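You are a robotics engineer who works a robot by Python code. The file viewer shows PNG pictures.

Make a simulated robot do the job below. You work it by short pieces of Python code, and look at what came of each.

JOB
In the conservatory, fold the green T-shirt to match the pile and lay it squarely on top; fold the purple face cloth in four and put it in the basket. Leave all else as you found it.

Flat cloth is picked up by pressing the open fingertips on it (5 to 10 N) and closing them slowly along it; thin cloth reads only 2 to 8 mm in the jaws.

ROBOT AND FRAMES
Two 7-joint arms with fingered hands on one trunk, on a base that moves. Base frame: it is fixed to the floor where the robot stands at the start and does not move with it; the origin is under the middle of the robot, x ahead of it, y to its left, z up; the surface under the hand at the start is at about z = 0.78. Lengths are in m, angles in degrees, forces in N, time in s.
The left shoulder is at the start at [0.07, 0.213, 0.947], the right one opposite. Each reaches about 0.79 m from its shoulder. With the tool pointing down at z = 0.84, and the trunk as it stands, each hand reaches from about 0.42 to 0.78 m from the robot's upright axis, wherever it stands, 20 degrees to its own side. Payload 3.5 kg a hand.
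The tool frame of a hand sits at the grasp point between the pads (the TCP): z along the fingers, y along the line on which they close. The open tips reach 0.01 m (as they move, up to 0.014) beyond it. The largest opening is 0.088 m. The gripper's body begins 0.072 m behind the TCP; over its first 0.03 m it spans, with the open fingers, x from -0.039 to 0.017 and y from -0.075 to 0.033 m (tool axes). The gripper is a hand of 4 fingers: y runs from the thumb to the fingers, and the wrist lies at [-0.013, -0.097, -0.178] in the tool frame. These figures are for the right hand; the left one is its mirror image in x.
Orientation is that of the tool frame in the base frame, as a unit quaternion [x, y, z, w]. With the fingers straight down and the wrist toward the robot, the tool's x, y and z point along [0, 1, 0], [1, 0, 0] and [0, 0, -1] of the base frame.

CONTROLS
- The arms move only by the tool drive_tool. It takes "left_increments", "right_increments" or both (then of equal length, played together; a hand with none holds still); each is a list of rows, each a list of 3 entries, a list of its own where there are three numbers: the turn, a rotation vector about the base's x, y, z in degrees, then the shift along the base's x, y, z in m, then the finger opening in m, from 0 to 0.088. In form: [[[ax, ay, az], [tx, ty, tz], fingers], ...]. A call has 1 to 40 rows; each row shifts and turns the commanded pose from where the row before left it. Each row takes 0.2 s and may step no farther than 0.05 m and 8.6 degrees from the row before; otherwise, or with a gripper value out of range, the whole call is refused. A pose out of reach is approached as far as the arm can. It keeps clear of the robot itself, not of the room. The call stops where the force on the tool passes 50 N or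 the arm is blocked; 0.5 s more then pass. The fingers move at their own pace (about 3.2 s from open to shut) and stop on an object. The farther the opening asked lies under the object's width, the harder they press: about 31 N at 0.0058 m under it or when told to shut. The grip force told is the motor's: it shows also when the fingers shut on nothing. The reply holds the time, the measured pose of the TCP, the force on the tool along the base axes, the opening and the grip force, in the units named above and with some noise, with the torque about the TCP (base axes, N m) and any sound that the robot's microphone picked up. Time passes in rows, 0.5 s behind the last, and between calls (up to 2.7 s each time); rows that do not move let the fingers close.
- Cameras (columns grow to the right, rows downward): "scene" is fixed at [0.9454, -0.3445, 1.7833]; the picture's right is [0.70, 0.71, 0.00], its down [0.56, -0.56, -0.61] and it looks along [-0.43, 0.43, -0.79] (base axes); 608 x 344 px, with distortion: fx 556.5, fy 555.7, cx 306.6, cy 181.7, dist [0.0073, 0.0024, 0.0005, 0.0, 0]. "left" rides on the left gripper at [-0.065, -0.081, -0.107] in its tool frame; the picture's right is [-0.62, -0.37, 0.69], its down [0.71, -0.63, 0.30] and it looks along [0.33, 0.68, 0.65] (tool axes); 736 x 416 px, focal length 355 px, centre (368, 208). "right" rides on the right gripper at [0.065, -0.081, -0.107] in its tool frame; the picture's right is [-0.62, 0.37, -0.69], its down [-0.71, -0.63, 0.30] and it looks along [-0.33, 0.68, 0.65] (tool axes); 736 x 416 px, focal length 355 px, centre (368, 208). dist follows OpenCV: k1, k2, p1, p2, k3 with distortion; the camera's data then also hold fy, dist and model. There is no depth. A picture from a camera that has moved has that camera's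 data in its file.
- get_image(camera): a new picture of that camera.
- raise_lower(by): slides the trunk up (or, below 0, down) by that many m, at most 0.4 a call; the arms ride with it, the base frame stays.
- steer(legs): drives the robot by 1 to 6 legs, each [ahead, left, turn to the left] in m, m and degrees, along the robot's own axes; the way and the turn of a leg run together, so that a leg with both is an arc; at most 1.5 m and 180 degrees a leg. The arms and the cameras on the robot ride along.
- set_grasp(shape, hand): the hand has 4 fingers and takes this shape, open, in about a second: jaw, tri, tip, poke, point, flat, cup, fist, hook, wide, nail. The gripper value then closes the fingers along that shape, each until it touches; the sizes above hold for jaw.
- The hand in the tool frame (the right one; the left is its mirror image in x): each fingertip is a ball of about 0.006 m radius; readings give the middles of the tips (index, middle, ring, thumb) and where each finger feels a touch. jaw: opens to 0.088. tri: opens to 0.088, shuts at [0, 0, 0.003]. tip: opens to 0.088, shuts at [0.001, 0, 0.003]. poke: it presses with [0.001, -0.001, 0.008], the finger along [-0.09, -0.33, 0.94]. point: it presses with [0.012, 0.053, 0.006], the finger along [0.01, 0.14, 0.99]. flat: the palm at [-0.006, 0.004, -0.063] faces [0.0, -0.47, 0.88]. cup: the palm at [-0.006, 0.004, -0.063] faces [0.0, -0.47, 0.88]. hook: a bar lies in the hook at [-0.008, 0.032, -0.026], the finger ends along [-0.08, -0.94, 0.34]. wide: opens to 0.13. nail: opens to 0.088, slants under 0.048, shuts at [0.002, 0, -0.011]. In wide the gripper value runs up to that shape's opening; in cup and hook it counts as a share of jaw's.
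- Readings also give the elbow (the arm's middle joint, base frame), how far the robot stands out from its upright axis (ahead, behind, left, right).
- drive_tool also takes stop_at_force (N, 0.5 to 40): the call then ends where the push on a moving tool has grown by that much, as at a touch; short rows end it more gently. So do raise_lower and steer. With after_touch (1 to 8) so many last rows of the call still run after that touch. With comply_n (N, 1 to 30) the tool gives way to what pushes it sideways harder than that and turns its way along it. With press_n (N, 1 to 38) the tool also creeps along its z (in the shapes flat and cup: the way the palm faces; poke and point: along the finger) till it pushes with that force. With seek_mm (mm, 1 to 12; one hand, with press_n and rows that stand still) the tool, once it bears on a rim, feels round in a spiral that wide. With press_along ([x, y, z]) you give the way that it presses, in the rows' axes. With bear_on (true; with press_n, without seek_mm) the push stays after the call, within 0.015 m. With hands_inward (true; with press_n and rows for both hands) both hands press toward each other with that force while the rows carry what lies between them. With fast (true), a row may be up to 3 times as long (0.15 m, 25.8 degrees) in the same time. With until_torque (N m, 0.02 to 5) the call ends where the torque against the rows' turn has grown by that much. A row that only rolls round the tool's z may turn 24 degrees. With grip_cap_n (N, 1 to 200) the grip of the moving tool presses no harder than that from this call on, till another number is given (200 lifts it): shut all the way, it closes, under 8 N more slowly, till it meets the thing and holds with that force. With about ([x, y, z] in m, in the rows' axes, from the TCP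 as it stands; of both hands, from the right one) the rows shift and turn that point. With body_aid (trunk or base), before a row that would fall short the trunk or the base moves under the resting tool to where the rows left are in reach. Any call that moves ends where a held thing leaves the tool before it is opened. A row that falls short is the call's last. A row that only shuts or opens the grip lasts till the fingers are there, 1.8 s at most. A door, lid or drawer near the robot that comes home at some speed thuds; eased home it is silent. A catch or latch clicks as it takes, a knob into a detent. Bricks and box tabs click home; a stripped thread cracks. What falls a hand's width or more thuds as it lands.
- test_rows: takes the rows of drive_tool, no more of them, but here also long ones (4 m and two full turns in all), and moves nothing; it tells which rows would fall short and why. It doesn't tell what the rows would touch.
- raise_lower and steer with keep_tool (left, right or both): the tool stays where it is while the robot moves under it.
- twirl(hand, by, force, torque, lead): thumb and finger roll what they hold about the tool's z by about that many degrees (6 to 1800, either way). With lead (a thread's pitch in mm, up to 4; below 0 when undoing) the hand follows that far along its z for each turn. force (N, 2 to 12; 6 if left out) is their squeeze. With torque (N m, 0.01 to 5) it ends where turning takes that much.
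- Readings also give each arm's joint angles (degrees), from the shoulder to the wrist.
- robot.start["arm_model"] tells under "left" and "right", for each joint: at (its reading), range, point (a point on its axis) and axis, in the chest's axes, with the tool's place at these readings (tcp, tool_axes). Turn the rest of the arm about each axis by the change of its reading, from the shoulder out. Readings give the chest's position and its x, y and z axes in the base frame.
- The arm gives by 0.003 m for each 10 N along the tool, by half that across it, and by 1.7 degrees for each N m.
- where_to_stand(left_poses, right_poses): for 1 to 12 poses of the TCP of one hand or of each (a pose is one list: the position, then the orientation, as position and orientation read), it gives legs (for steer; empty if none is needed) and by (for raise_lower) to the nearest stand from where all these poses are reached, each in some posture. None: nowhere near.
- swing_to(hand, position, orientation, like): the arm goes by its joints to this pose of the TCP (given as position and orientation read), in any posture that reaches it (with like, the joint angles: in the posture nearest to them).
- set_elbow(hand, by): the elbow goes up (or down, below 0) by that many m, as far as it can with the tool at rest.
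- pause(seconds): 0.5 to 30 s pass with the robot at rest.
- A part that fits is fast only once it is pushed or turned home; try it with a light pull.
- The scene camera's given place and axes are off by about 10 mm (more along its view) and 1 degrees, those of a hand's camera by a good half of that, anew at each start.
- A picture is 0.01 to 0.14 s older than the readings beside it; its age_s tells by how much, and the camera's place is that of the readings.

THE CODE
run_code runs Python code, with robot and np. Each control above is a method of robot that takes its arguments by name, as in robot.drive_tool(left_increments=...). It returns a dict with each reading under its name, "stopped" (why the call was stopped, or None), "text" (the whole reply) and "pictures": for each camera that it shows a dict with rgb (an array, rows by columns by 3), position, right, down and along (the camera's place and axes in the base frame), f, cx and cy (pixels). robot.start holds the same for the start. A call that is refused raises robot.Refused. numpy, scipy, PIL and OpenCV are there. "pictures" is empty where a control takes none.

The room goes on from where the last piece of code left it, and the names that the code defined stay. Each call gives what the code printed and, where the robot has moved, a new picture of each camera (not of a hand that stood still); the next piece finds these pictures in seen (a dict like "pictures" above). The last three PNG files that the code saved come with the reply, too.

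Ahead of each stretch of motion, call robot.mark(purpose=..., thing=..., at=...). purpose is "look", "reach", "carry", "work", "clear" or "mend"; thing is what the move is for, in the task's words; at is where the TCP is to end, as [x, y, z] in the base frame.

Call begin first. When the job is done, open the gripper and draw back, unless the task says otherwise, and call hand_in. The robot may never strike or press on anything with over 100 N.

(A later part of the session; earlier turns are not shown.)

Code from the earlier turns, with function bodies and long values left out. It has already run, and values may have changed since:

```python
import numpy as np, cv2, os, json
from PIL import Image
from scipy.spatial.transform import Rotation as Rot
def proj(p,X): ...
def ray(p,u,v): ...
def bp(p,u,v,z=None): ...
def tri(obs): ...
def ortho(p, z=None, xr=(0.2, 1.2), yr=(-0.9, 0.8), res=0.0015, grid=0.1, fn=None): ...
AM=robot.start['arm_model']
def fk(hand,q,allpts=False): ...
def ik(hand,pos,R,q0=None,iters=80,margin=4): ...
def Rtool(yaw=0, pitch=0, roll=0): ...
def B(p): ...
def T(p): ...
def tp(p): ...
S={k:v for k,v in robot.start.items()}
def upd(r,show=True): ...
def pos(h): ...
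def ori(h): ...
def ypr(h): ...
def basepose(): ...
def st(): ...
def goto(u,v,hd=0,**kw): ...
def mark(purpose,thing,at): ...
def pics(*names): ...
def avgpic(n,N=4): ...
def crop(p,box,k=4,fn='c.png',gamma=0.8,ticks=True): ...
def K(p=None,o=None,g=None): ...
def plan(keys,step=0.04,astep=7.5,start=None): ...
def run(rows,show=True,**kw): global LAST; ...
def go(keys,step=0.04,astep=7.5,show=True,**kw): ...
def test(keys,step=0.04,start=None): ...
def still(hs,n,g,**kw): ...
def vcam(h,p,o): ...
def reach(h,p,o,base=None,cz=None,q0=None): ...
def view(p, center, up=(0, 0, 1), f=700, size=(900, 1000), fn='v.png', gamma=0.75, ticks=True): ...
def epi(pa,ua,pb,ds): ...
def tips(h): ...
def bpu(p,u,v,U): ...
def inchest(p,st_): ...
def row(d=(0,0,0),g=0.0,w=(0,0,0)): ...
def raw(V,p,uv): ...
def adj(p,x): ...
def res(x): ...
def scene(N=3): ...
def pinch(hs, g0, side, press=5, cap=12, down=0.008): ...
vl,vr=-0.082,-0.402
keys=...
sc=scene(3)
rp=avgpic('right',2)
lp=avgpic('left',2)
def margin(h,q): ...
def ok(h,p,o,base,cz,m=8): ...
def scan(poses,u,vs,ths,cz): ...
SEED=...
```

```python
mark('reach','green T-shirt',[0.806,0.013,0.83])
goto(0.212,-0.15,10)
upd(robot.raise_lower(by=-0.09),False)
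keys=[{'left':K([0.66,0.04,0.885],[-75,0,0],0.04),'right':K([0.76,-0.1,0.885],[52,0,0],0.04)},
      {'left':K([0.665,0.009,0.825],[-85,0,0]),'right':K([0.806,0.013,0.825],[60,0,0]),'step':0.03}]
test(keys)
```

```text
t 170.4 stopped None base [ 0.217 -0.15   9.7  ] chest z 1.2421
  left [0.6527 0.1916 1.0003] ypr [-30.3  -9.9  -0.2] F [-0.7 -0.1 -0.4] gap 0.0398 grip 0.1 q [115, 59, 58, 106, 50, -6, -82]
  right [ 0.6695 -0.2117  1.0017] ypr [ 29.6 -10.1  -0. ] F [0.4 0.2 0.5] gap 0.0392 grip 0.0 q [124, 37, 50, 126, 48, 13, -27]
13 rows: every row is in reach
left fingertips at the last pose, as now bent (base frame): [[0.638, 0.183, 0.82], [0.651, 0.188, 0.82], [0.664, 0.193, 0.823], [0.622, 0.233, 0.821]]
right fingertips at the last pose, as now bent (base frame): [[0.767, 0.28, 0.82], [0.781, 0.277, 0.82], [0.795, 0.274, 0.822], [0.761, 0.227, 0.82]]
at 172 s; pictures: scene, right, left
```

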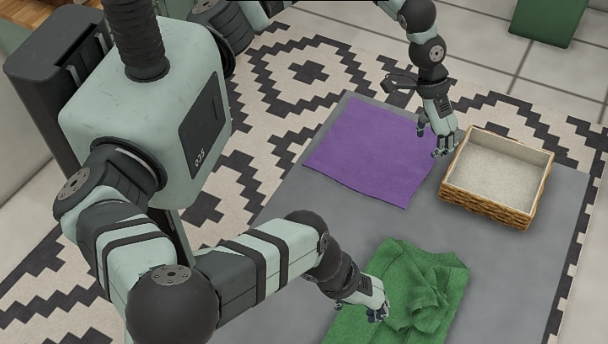

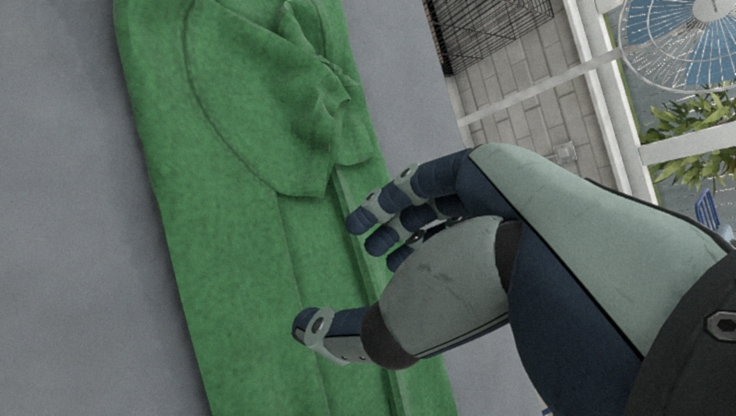

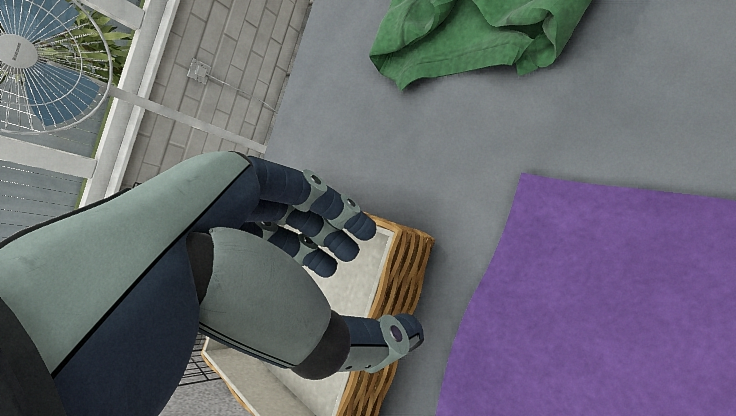

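```python
lpa=avgpic('left',2);crop(lpa,(350,0,620,110),4,'c3.png',gamma=0.6)
go(keys)
rp=avgpic('right',2);lp=avgpic('left',2)
a=ortho(lp,z=0.787,xr=(0.6,0.76),yr=(-0.08,0.07),res=0.0003,grid=0.025)
b=ortho(rp,z=0.79,xr=(0.72,0.88),yr=(-0.08,0.07),res=0.0003,grid=0.025)
Image.fromarray(np.hstack([a[:530],b[:530]])).save('c1.png')
print(tips('left').round(3),tips('right').round(3))
```

```text
t 175.9 stopped None base [ 0.217 -0.15   9.7  ] chest z 1.1516
  left [0.6664 0.0099 0.8229] ypr [-85.3   0.1  -0.1] F [-0.4  0.1 -0.2] gap 0.0398 grip 0.1 q [97, 33, 57, 92, 28, -25, -117]
  right [0.8074 0.0122 0.8229] ypr [60.  -0.2  0.1] F [ 0.2 -0.1  0.3] gap 0.0392 grip 0.0 q [94, -1, 52, 56, 21, -11, -66]
[[ 0.664 -0.017  0.82 ]
 [ 0.678 -0.016  0.82 ]
 [ 0.692 -0.014  0.823]
 [ 0.664  0.036  0.821]] [[ 0.816  0.037  0.821]
 [ 0.828  0.03   0.819]
 [ 0.841  0.024  0.822]
 [ 0.794 -0.011  0.82 ]]
at 176 s; pictures: scene, right, left, c3.png, c1.png
```

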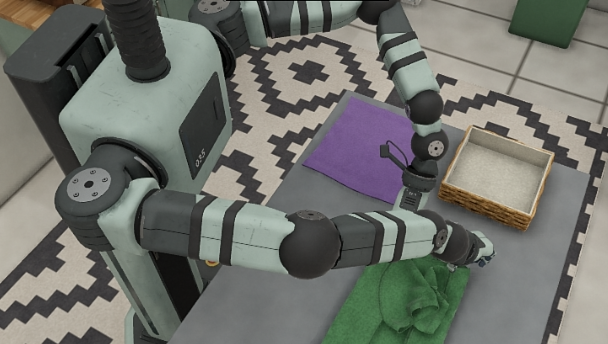

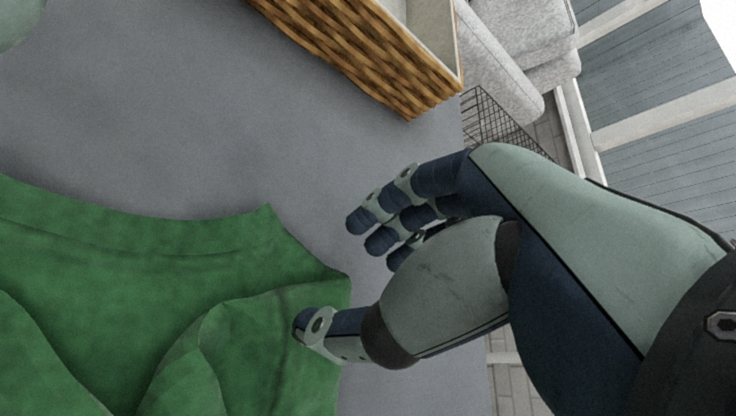

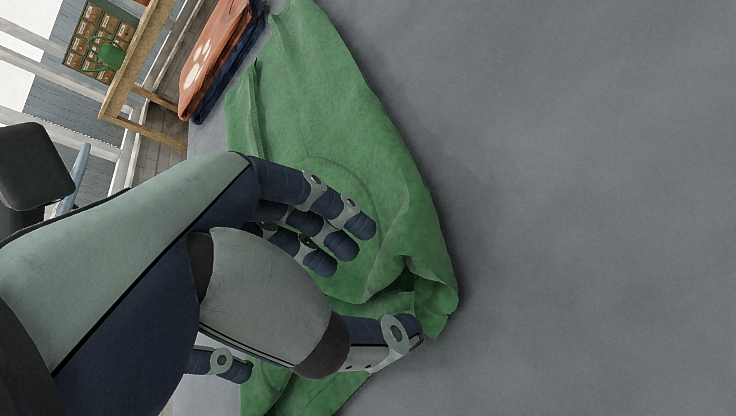

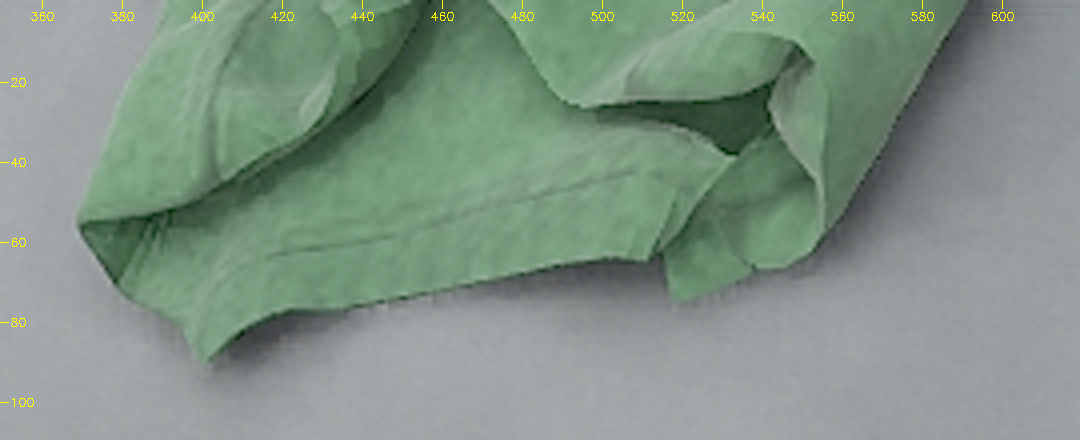

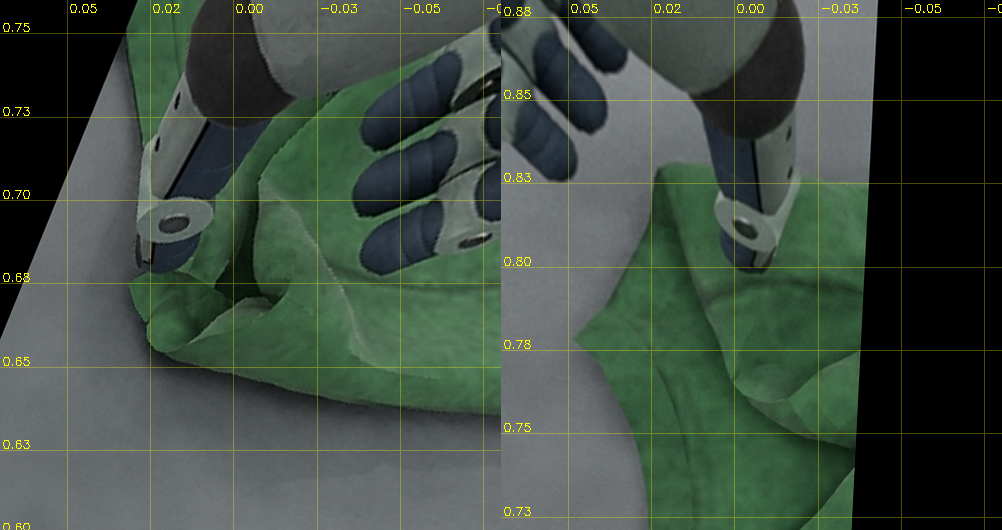

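```python
go([{'left':K([0.666,0.011,0.80]),'right':K([0.807,0.011,0.805]),'n':2}],show=False)
pinch(['left','right'],0.04,{'left':1,'right':-1})
pl,pr=pos('left'),pos('right')
mark('work','green T-shirt',[0.80,-0.40,0.815])
keys=[{'left':K([pl[0],-0.035,0.85],[-85,-5,0]),'right':K([pr[0],-0.028,0.853],[64,5,0]),'n':4},
      {'left':K([pl[0],-0.085,0.905],[-85,-12,0]),'right':K([pr[0],-0.08,0.908],[70,12,0]),'n':3}]
go(keys)
```

```text
t 180.3 stopped None base [ 0.217 -0.15   9.7  ] chest z 1.1518
  left [ 0.6669 -0.0099  0.7884] ypr [-85.3   0.1   0.1] F [-0.3 -0.4  6.1] gap 0.0 grip 11.5 q [92, 28, 56, 88, 24, -23, -118]
  right [ 0.7977 -0.0052  0.7963] ypr [60.1 -0.   0.1] F [-1.2  1.3  6.3] gap 0.0 grip 12.2 q [92, 2, 50, 60, 18, -8, -67]
left [[-0.0055, 0.0028, 0.0043], [0.0103, 0.0026, 0.004], [0.0231, -0.001, 0.0], [-0.0002, -0.0114, 0.0037]]
right [[0.0042, 0.0039, 0.0043], [-0.0102, 0.0035, 0.0041], [-0.0232, -0.0008, 0.001], [-0.0009, -0.0103, 0.0032]]
t 182.4 stopped None base [ 0.217 -0.15   9.7  ] chest z 1.1522
  left [ 0.6674 -0.0839  0.9016] ypr [-84.7 -12.4  -0.3] F [-0.3 -0.1 -0.4] gap 0.0 grip 11.6 q [109, 14, 63, 93, 41, -22, -98]
  right [ 0.7974 -0.0809  0.9048] ypr [70.2 11.9  0. ] F [-0.4  0.2  0. ] gap 0.0 grip 12.3 q [106, 26, 49, 86, 7, -12, -78]
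at 182 s; pictures: scene, right, left
```

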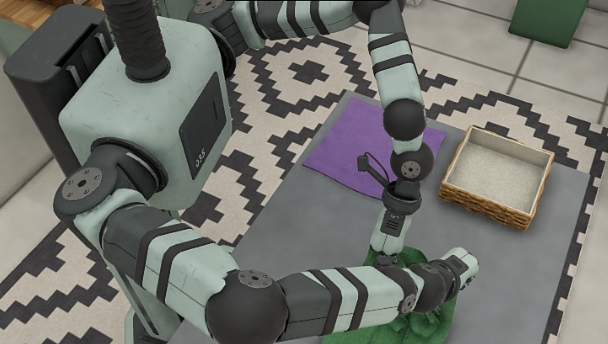

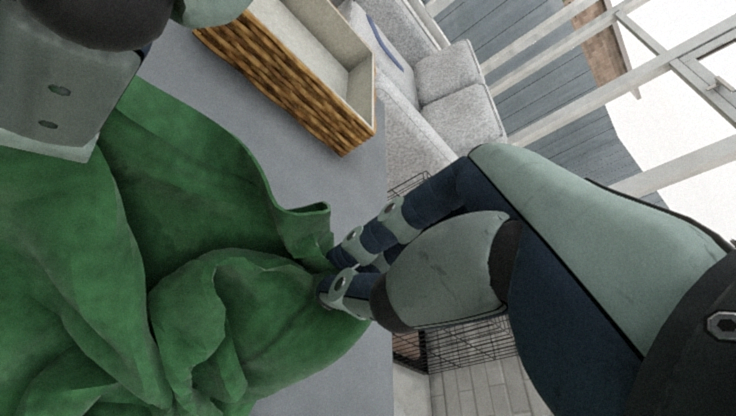

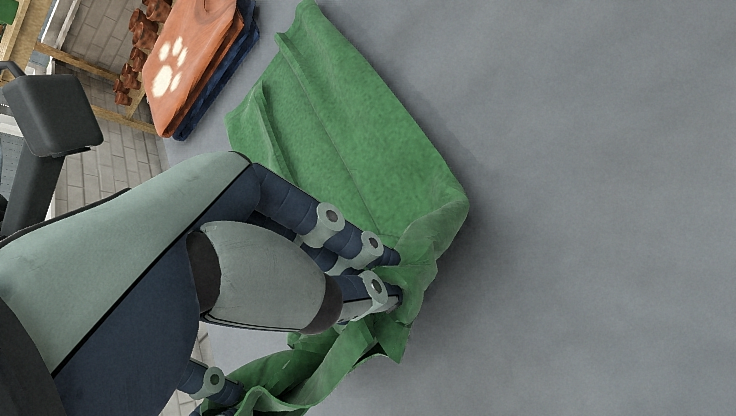

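```python
b=basepose();goto(b[0],b[1]-0.24,b[2])
keys=[{'left':K([0.665,-0.365,0.865],[-83,-18,0]),'right':K([0.795,-0.368,0.868],[76,18,0]),'n':3},
      {'left':K([0.664,-0.394,0.815],[-82,-22,0]),'right':K([0.795,-0.398,0.82],[80,22,0]),'n':4}]
test(keys);go(keys)
sc=scene(3)
_=ortho(sc,z=0.795,xr=(0.55,0.9),yr=(-0.5,0.0),res=0.0005,grid=0.05,fn='c1.png')
```

```text
t 185.1 stopped None base [ 0.215 -0.395  9.8  ] chest z 1.1522
  left [ 0.6687 -0.3282  0.9019] ypr [-84.5 -12.4  -0.3] F [-0.4 -0.2 -0.3] gap 0.0 grip 12.3 q [109, 14, 63, 93, 41, -22, -98]
  right [ 0.7988 -0.3245  0.905 ] ypr [70.4 12.1  0. ] F [-0.  -0.1  0.2] gap 0.0 grip 11.5 q [106, 26, 49, 86, 7, -12, -78]
7 rows: every row is in reach
left fingertips at the last pose, as now bent (base frame): [[0.745, -0.18, 0.81], [0.76, -0.173, 0.81], [0.771, -0.166, 0.815], [0.748, -0.168, 0.814]]
right fingertips at the last pose, as now bent (base frame): [[0.872, -0.136, 0.818], [0.887, -0.135, 0.817], [0.9, -0.139, 0.819], [0.879, -0.148, 0.814]]
t 187.6 stopped None base [ 0.215 -0.396  9.8  ] chest z 1.1522
  left [ 0.6636 -0.3931  0.8147] ypr [-82.2 -21.8   0.2] F [-0.8 -0.3  0.5] gap 0.0 grip 12.7 q [100, -7, 57, 78, 42, -17, -91]
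  right [ 0.7949 -0.3969  0.8205] ypr [79.6 22.   0.3] F [-0.3  0.1  0.8] gap 0.0 grip 12.5 q [90, 35, 45, 76, -14, -26, -94]
at 188 s; pictures: scene, right, left, c1.png
```

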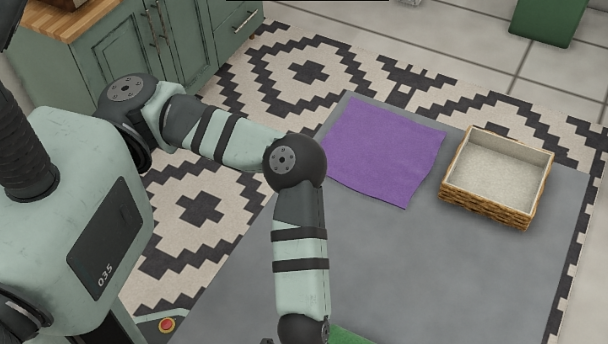

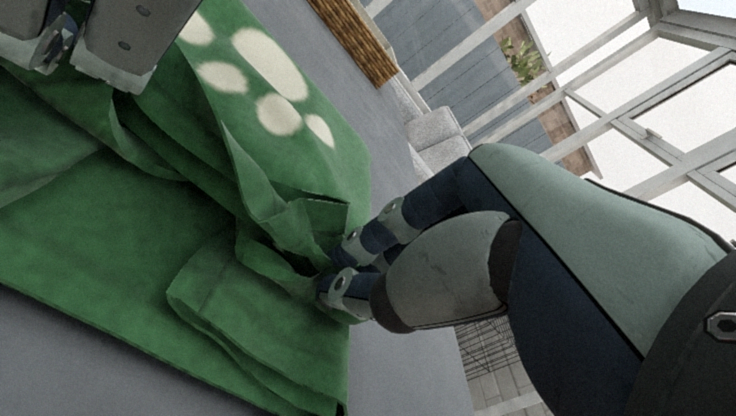

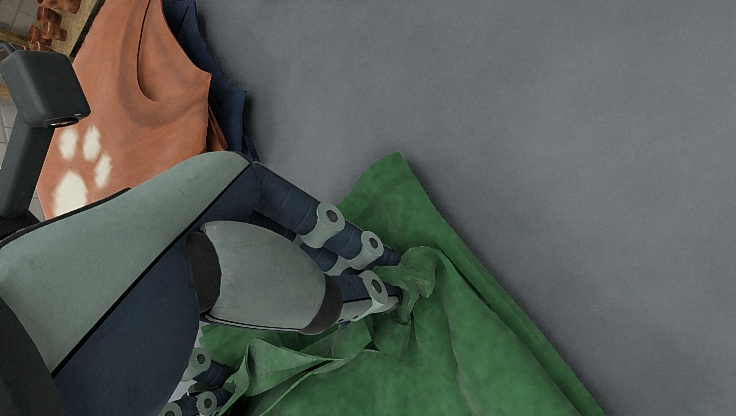

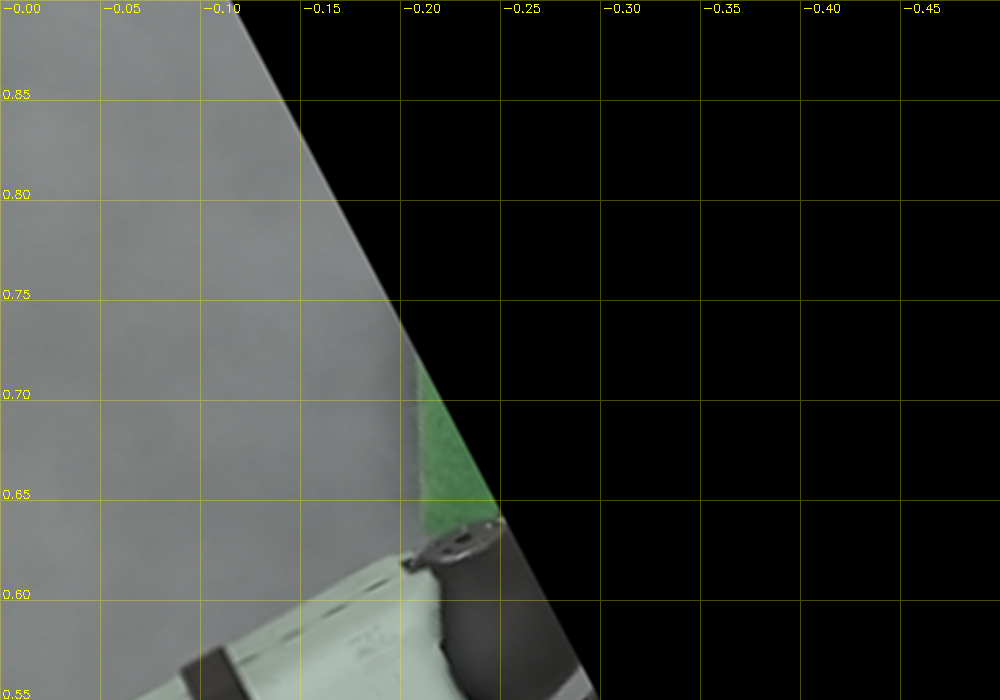

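```python
mark('clear','green T-shirt',[0.76,-0.44,0.97])
run({'left_increments':[row((0,0,0.002),0.04),row(g=0.04)],'right_increments':[row((0,0,0.002),0.04),row(g=0.04)]},show=False)
keys=[{'left':K([0.664,-0.388,0.814],[-85,8,0],0.04),'right':K([0.80,-0.39,0.824],[88,-18,0],0.04),'n':5},
      {'left':K([0.664,-0.475,0.811]),'right':K([0.80,-0.474,0.822]),'n':5},
      {'left':K([0.65,-0.47,0.87],[-70,5,0]),'right':K([0.80,-0.49,0.885],[85,-12,0]),'n':2}]
test(keys);go(keys)
keys=[{'left':K([0.60,-0.33,0.96],[-15,-5,0]),'right':K([0.79,-0.50,0.97],[75,-5,0])}]
test(keys);go(keys)
rp=avgpic('right',2);lp=avgpic('left',2)
_=ortho(rp,z=0.80,xr=(0.58,0.9),yr=(-0.52,-0.15),res=0.0004,grid=0.05,fn='c1.png')
_=ortho(lp,z=0.795,xr=(0.58,0.9),yr=(-0.52,-0.15),res=0.0004,grid=0.05,fn='c2.png')
```

```text
16 rows: every row is in reach
left fingertips at the last pose, as now bent (base frame): [[0.773, -0.279, 0.87], [0.784, -0.27, 0.87], [0.794, -0.26, 0.873], [0.744, -0.233, 0.866]]
right fingertips at the last pose, as now bent (base frame): [[0.9, -0.205, 0.877], [0.913, -0.202, 0.877], [0.927, -0.198, 0.88], [0.916, -0.255, 0.888]]
t 192.3 stopped None base [ 0.215 -0.396  9.8  ] chest z 1.1517
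  left [ 0.6492 -0.4701  0.8712] ypr [-69.7   4.8  -0.1] F [-0.5 -0.4  0.1] gap 0.0398 grip 0.1 q [94, 7, 71, 97, 30, 5, -81]
  right [ 0.8005 -0.49    0.8859] ypr [ 85.5 -12.    0.1] F [0.  0.1 0.4] gap 0.0399 grip 0.0 q [117, 25, 28, 79, 14, -38, -94]
8 rows: every row is in reach
left fingertips at the last pose, as now bent (base frame): [[0.698, -0.139, 0.954], [0.697, -0.125, 0.954], [0.698, -0.111, 0.957], [0.645, -0.136, 0.96]]
right fingertips at the last pose, as now bent (base frame): [[0.897, -0.216, 0.964], [0.911, -0.215, 0.964], [0.925, -0.214, 0.967], [0.904, -0.268, 0.969]]
t 195.0 stopped None base [ 0.215 -0.395  9.8  ] chest z 1.1525
  left [ 0.5997 -0.3306  0.9594] ypr [-15.   -5.   -0.3] F [-0.2 -0.  -0.3] gap 0.0398 grip 0.0 q [116, 16, 78, 128, 69, 15, -2]
  right [ 0.7895 -0.4999  0.9694] ypr [75.1 -5.  -0. ] F [-0.  -0.1  0.3] gap 0.0399 grip 0.1 q [130, 34, 30, 90, 17, -36, -85]
at 195 s; pictures: scene, right, left, c1.png, c2.png
```

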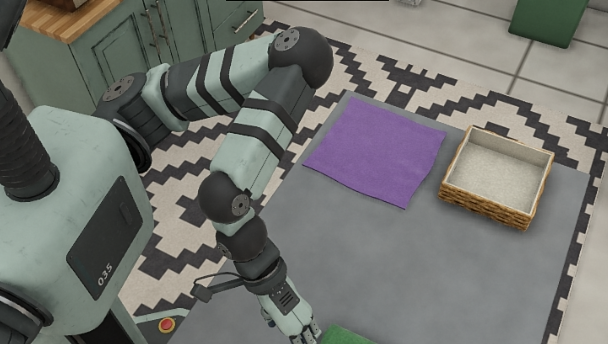

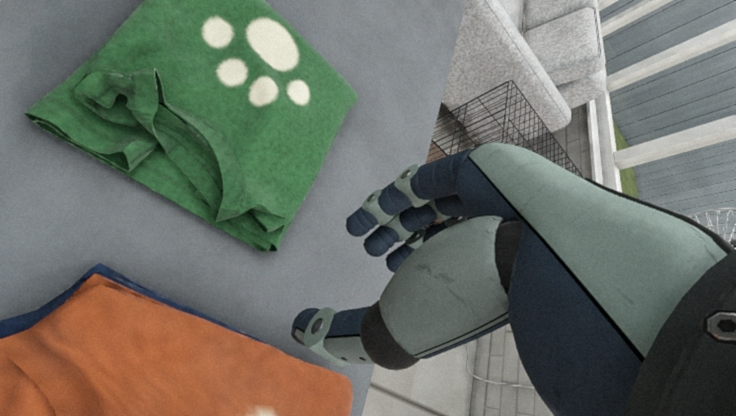

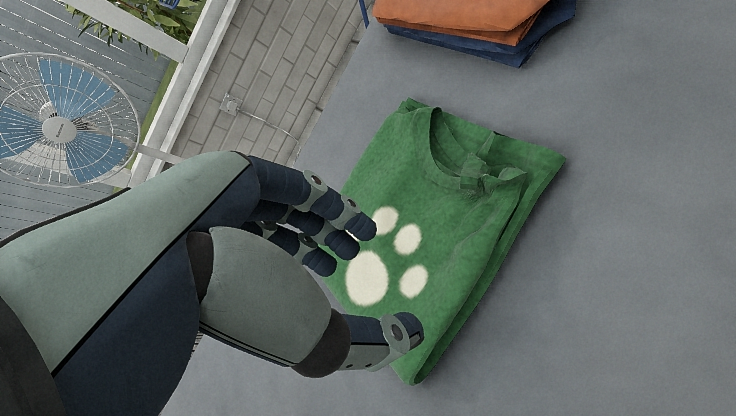

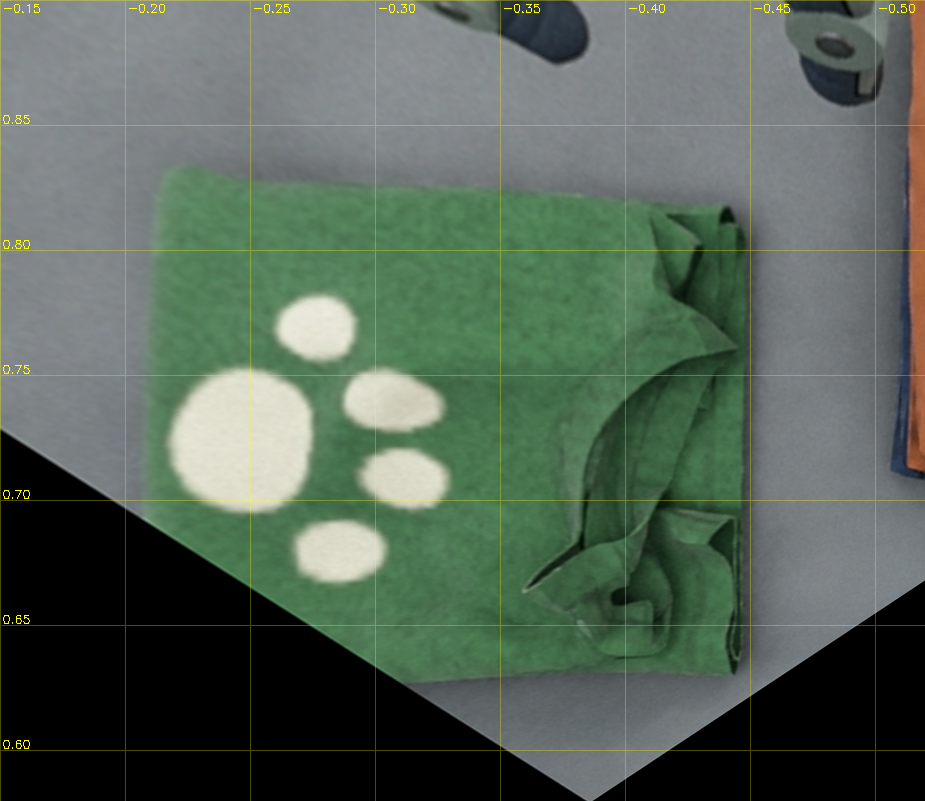

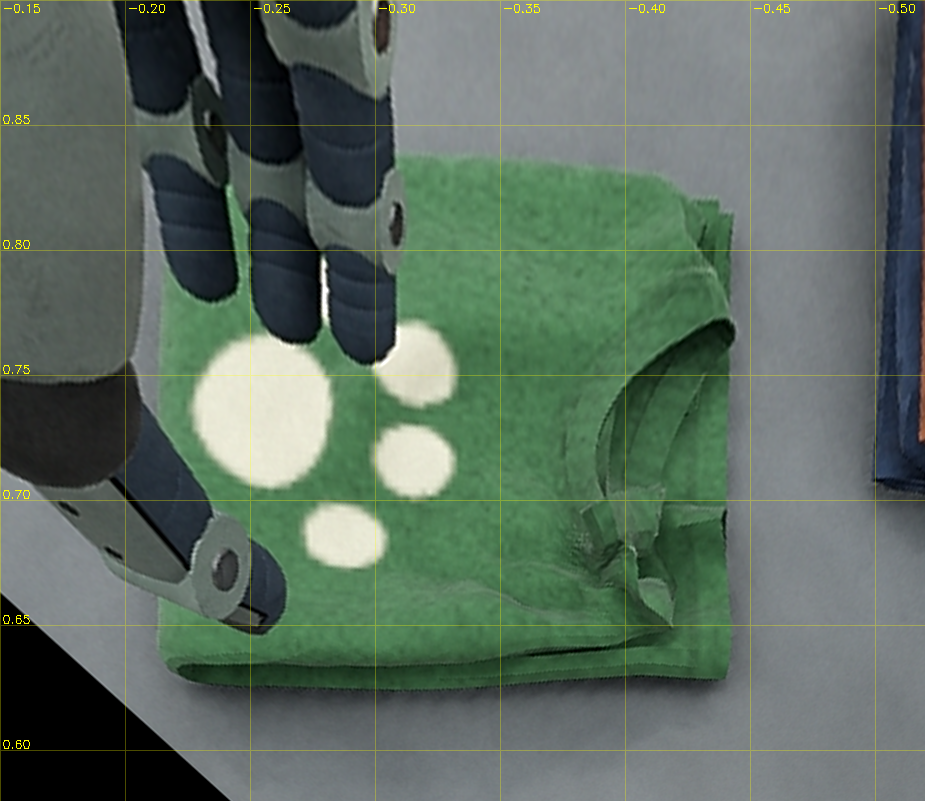

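```python
crop(rp,(10,30,310,270),4,'c1.png',gamma=0.65)
crop(lp,(370,80,590,260),5,'c2.png',gamma=0.65)
for nm,a,b in [('pad',(273,44),(366.5,278)),('toe1',(217,32),(413.5,281.5)),('toe2',(231.5,72),(407,239)),('neck far',(217,223),(438,107)),('hem near',(26,114),(565,158)),('hem far',(276,250),(408,97)),('neck near',(156,69),(460,177))]:
    X,e=tri([(rp,*a),(lp,*b)]);print(nm,X.round(3),np.round(e,4))
```

```text
pad [ 0.722 -0.263  0.812] [0.0011 0.0011]
toe1 [ 0.68  -0.29   0.804] [0.0004 0.0004]
toe2 [ 0.708 -0.317  0.806] [0. 0.]
neck far [ 0.764 -0.444  0.798] [0.0011 0.0011]
hem near [ 0.63  -0.441  0.793] [0.0006 0.0006]
hem far [ 0.817 -0.441  0.795] [0.0028 0.0028]
neck near [ 0.67  -0.388  0.841] [0.0009 0.0009]
at 195 s; pictures: c1.png, c2.png
```

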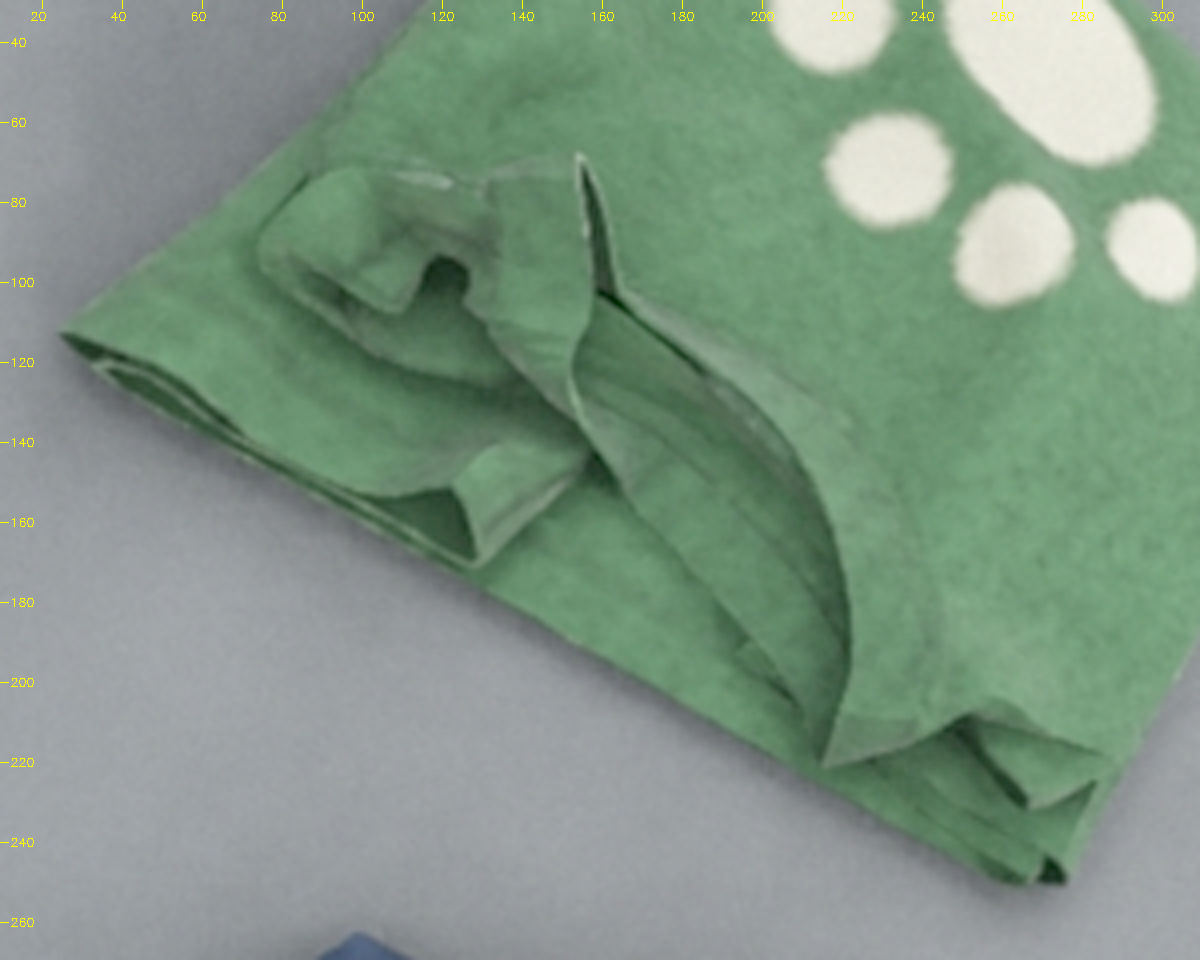

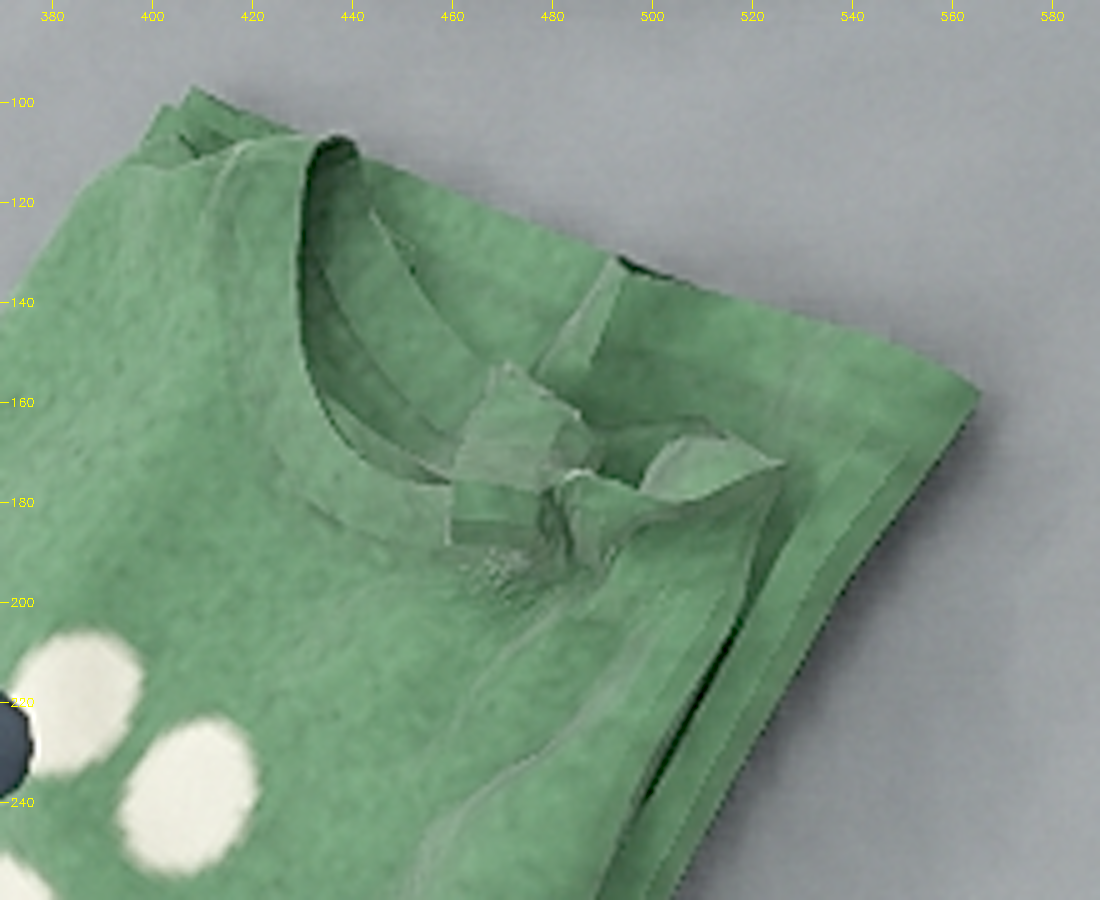

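```python
keys=[{'left':K([0.55,-0.30,0.95],[-5,0,0],0.05),'right':K([0.675,-0.40,0.885],[85,0,0],0.04),'n':5},{'right':K([0.666,-0.391,0.826],[88,0,0]),'n':4}]
test(keys)
mark('work','green T-shirt',[0.668,-0.44,0.81])
go(keys)
Pa=pics('right','left');Image.fromarray(np.vstack([Pa['right']['rgb'],Pa['left']['rgb']])).save('c1.png')
still(['right'],1,0.0,grip_cap_n=12)
go([{'right':K([0.668,-0.42,0.828],[88,12,0]),'n':3},{'right':K([0.669,-0.442,0.812],[88,24,0]),'n':3}])
```

```text
9 rows: left hand would fall short: row 5 (row 5: joint 4, 5 at its end (1 is at the shoulder); short by 0.005 m and 1.0 degrees; the last pose is in reach with the trunk moved by 0.05 m; with body_aid the robot looks for a place from which the rows are in reach)
left fingertips at the last pose, as now bent (base frame): [[0.642, -0.12, 0.947], [0.639, -0.106, 0.947], [0.637, -0.093, 0.95], [0.589, -0.127, 0.948]]
right fingertips at the last pose, as now bent (base frame): [[0.741, -0.15, 0.823], [0.754, -0.147, 0.823], [0.768, -0.143, 0.826], [0.759, -0.2, 0.823]]
t 196.4 stopped None base [ 0.215 -0.395  9.8  ] chest z 1.1523
  left [ 0.5549 -0.3023  0.9502] ypr [-5.6 -0.3  0.2] F [-0.1  0.   0. ] gap 0.0483 grip 0.1 q [116, 12, 80, 144, 84, 21, 29]
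  right [ 0.6746 -0.3999  0.8854] ypr [84.6  0.3 -0.1] F [ 0.1 -0.3  0.3] gap 0.0399 grip 0.0 q [120, 33, 36, 112, 10, -10, -86]
t 198.3 stopped None base [ 0.215 -0.395  9.8  ] chest z 1.1523
  left [ 0.5551 -0.3021  0.95  ] ypr [-5.6 -0.3  0.2] F [-0.3  0.1 -0.2] gap 0.0483 grip 0.0 q [116, 12, 80, 144, 84, 21, 29]
  right [ 0.6751 -0.3996  0.8852] ypr [84.6  0.3 -0.1] F [-0.  -0.1  0.5] gap 0.0 grip 2.9 q [120, 33, 36, 112, 10, -10, -86]
t 200.2 stopped None base [ 0.215 -0.395  9.8  ] chest z 1.1523
  left [ 0.5551 -0.3022  0.95  ] ypr [-5.6 -0.3  0.2] F [-0.1  0.  -0.3] gap 0.0483 grip 0.1 q [116, 12, 80, 144, 84, 21, 29]
  right [ 0.6693 -0.4436  0.8116] ypr [88.1 23.7 -0.2] F [-0.  -0.1  0.5] gap 0.0 grip 12.1 q [98, 48, 32, 102, -18, -22, -110]
at 200 s; pictures: scene, right, left, c1.png
```

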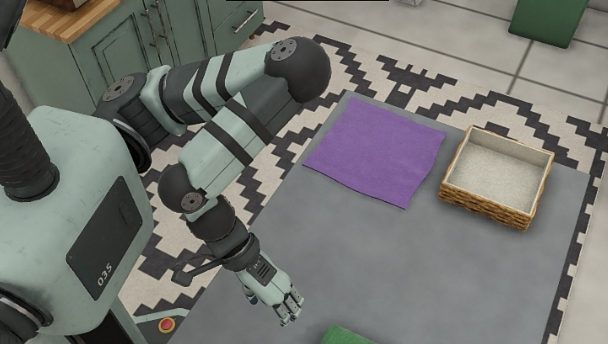

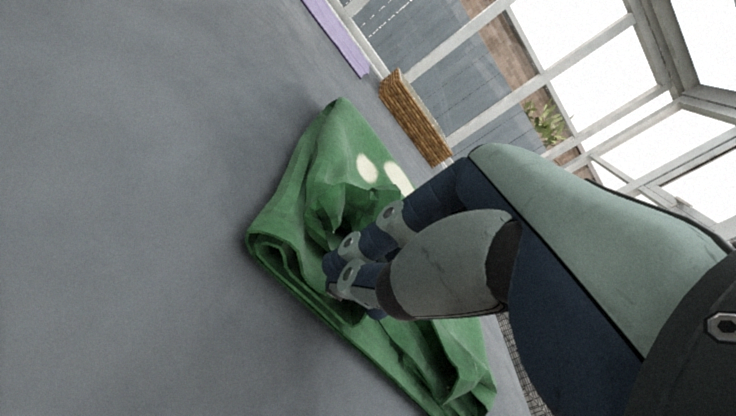

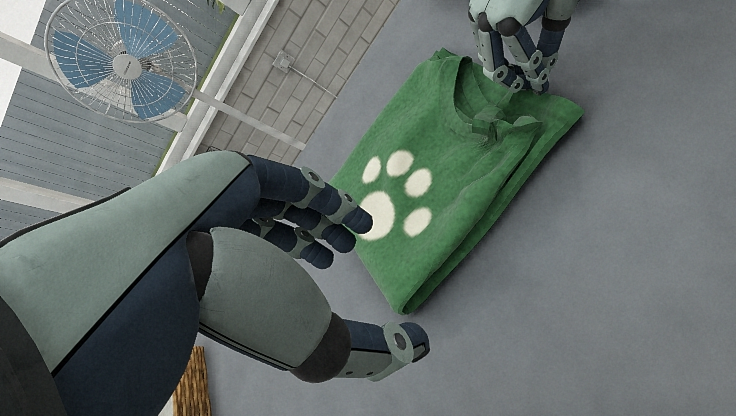

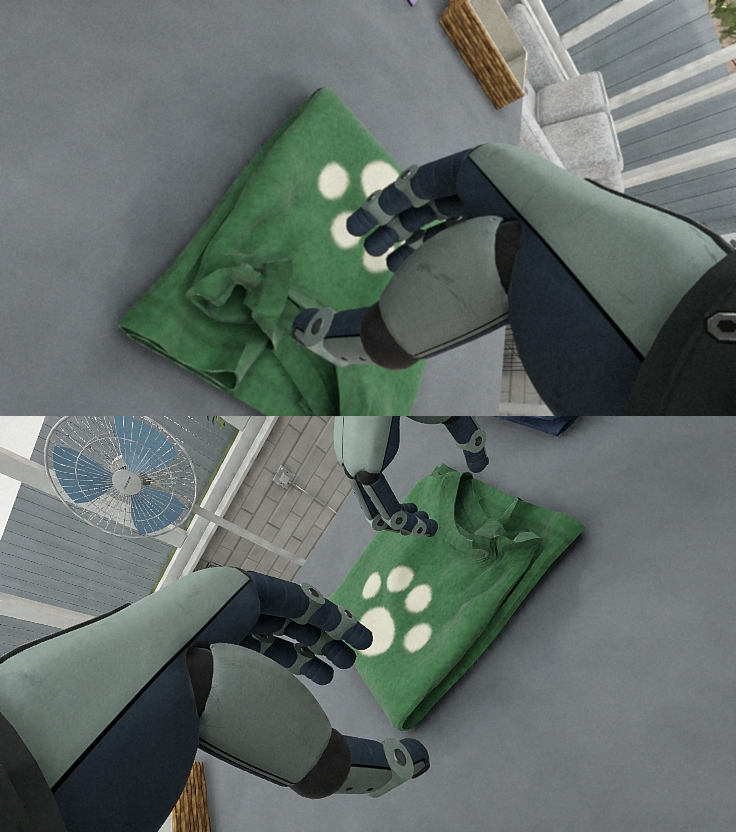

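```python
def go(keys,step=0.04,astep=7.5,show=True,**kw):
    rows=plan(keys,step,astep)
    t=robot.test_rows(**{k:v[:40] for k,v in rows.items()})['text']
    if 'every row is in reach' not in t: raise RuntimeError(t[:600])
    r=run(rows,show,**kw)
    for h in ('left','right'):
        tg=[k[h]['p'] for k in keys if h in k and k[h]['p'] is not None]
        if tg and not r['stopped'] and np.linalg.norm(pos(h)-tg[-1])>0.01: raise RuntimeError(f'{h} short: {pos(h)} {r["text"][:300]}')
    if r['stopped'] and 'stop_at_force' not in kw: raise RuntimeError(r['stopped'])
    return r
mark('mend','green T-shirt',[0.666,-0.391,0.826])
go([{'right':K([0.668,-0.435,0.86],[88,10,0],0.04),'n':3},{'right':K([0.666,-0.393,0.868],[88,0,0]),'n':3},{'right':K([0.666,-0.392,0.826]),'n':3}])
Pa=pics('right','left');Image.fromarray(np.vstack([Pa['right']['rgb'],Pa['left']['rgb']])).save('c1.png')
still(['right'],2,0.0,grip_cap_n=12);print(S['right_fingertips'])
mark('work','green T-shirt',[0.668,-0.44,0.81])
go([{'right':K([0.668,-0.42,0.828],[88,12,0]),'n':3},{'right':K([0.669,-0.442,0.812],[88,24,0]),'n':3}])
```

```text
t 202.9 stopped None base [ 0.215 -0.395  9.8  ] chest z 1.1522
  left [ 0.5553 -0.3021  0.95  ] ypr [-5.6 -0.3  0.2] F [-0.2 -0.2 -0.3] gap 0.0483 grip 0.0 q [116, 12, 80, 144, 84, 21, 29]
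  right [ 0.6653 -0.391   0.8258] ypr [87.7  0.1  0.6] F [-0.1 -0.4  0.7] gap 0.0372 grip 0.0 q [110, 28, 34, 108, 5, -8, -91]
t 205.3 stopped None base [ 0.215 -0.395  9.8  ] chest z 1.1522
  left [ 0.5551 -0.302   0.95  ] ypr [-5.6 -0.3  0.2] F [-0.2 -0.4 -0.1] gap 0.0483 grip 0.1 q [116, 12, 80, 144, 84, 21, 29]
  right [ 0.6652 -0.3911  0.8262] ypr [87.7  0.2  0.6] F [-0.   0.2  0.5] gap 0.0 grip 11.7 q [111, 28, 34, 108, 5, -8, -91]
[[0.0034, 0.0022, 0.0036], [-0.0098, 0.0022, 0.0046], [-0.0231, -0.0019, 0.0013], [-0.0003, -0.0077, 0.0043]]
t 207.1 stopped None base [ 0.215 -0.395  9.8  ] chest z 1.1522
  left [ 0.555  -0.3022  0.95  ] ypr [-5.6 -0.3  0.2] F [-0.2  0.2 -0.2] gap 0.0483 grip 0.0 q [116, 12, 80, 144, 84, 21, 29]
  right [ 0.6693 -0.4426  0.8126] ypr [88.6 23.8 -0.8] F [-0.1  0.6  1.5] gap 0.0 grip 12.5 q [98, 48, 31, 103, -19, -22, -110]
at 207 s; pictures: scene, c1.png
```

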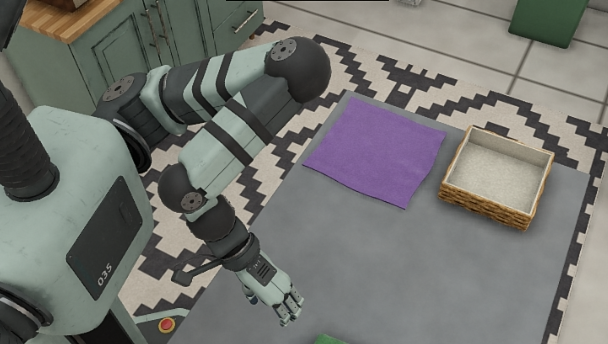

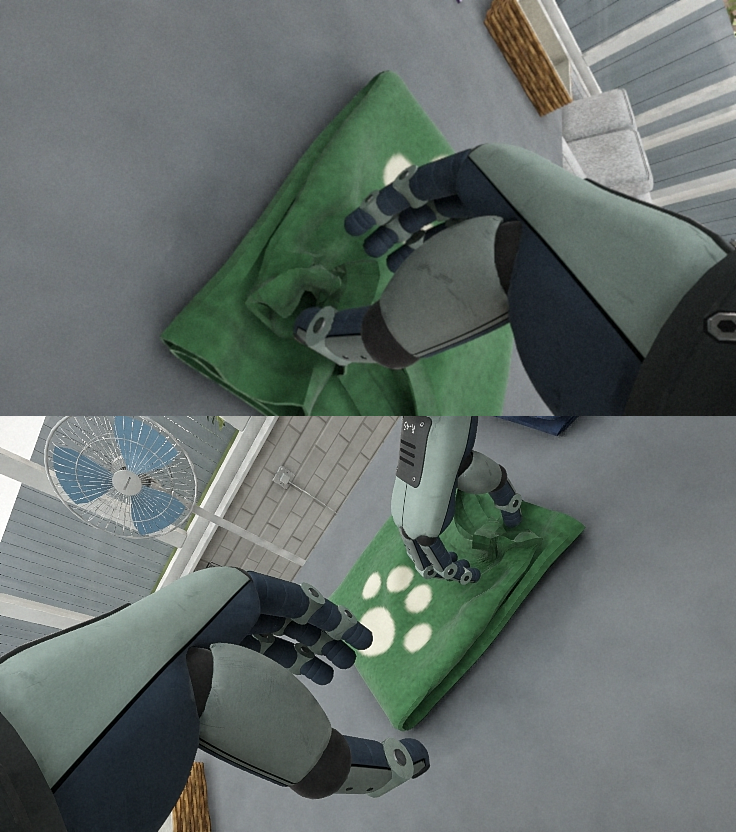

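```python
rp=avgpic('right',2);lp=avgpic('left',2)
crop(lp,(310,20,610,330),3,'c1.png',gamma=0.65)
crop(rp,(200,80,520,416),3,'c2.png',gamma=0.65)
```

```text
at 207 s; pictures: c1.png, c2.png
```

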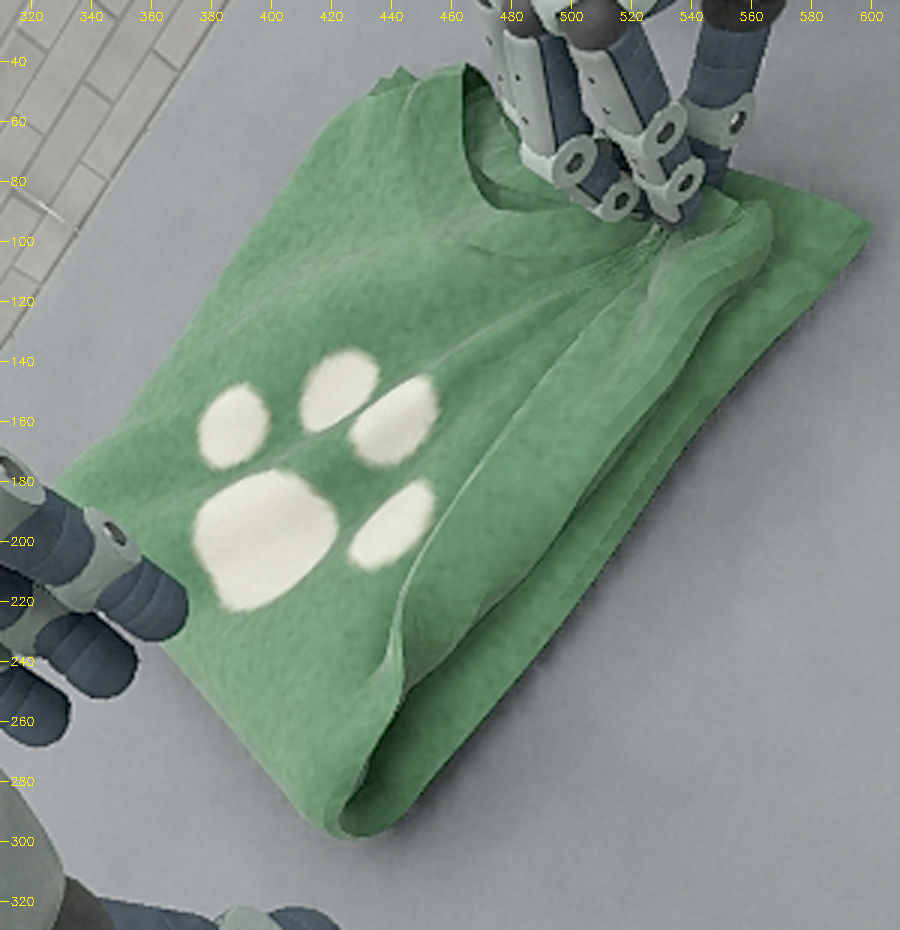

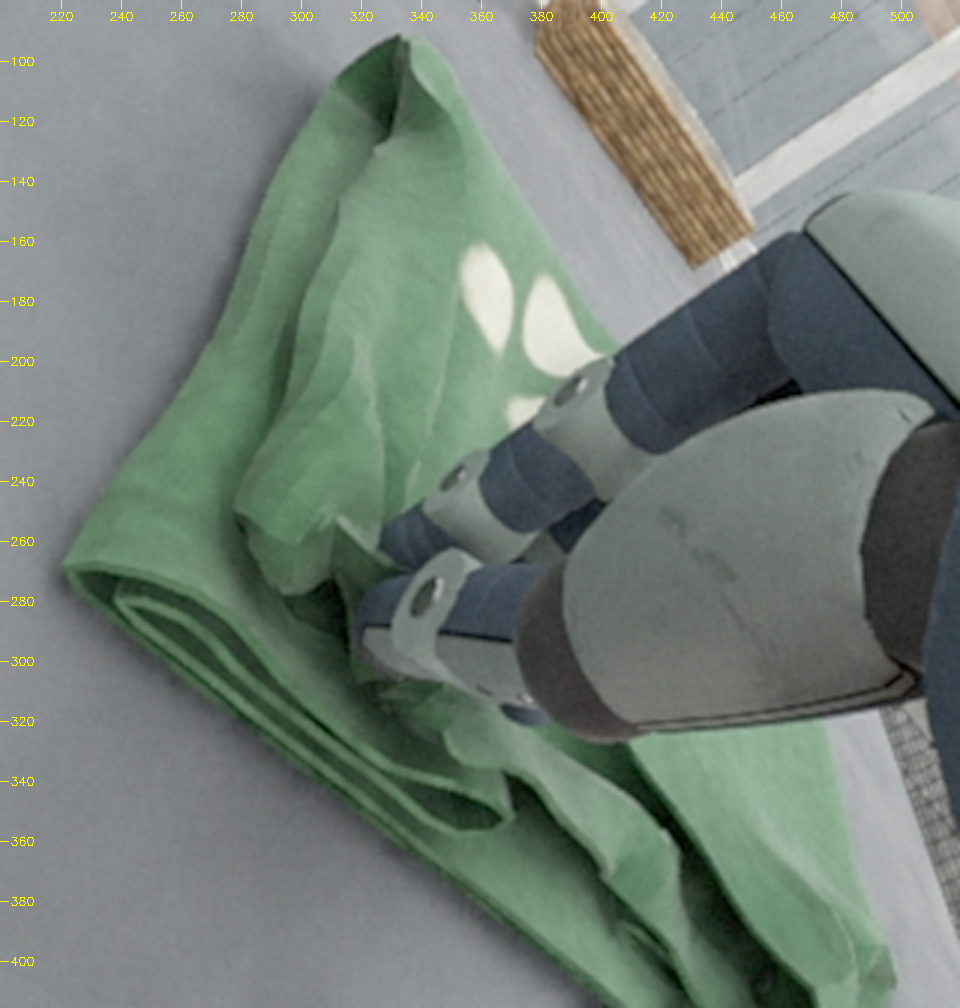

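```python
mark('clear','green T-shirt',[0.79,-0.47,0.93])
go([{'right':K([0.667,-0.432,0.812]),'n':2}],show=False)
run({'right_increments':[row((0,0,0.004),0.035),row(g=0.035)]},show=False)
go([{'right':K([0.667,-0.43,0.821],[88,-15,0],0.035),'n':5},{'right':K([0.665,-0.485,0.818]),'n':4},{'right':K([0.68,-0.49,0.87],[85,-10,0]),'n':2},{'right':K([0.78,-0.49,0.95],[78,-5,0],0.06),'n':4}])
rp=avgpic('right',2);lp=avgpic('left',2)
_=ortho(rp,z=0.80,xr=(0.58,0.9),yr=(-0.52,-0.15),res=0.0004,grid=0.05,fn='c1.png')
_=ortho(lp,z=0.795,xr=(0.58,0.9),yr=(-0.52,-0.15),res=0.0004,grid=0.05,fn='c2.png')
crop(lp,(310,20,610,330),3,'c3.png',gamma=0.65)
```

```text
t 213.5 stopped None base [ 0.215 -0.396  9.8  ] chest z 1.1521
  left [ 0.5547 -0.3024  0.9502] ypr [-5.6 -0.3  0.2] F [-0.2 -0.4 -0.6] gap 0.0483 grip 0.2 q [116, 12, 80, 144, 84, 21, 29]
  right [ 0.7793 -0.4901  0.9505] ypr [77.9 -4.7  0.1] F [ 0.1 -0.3  0.4] gap 0.0601 grip 0.1 q [128, 34, 29, 92, 14, -34, -86]
at 213 s; pictures: scene, right, c1.png, c2.png, c3.png
```

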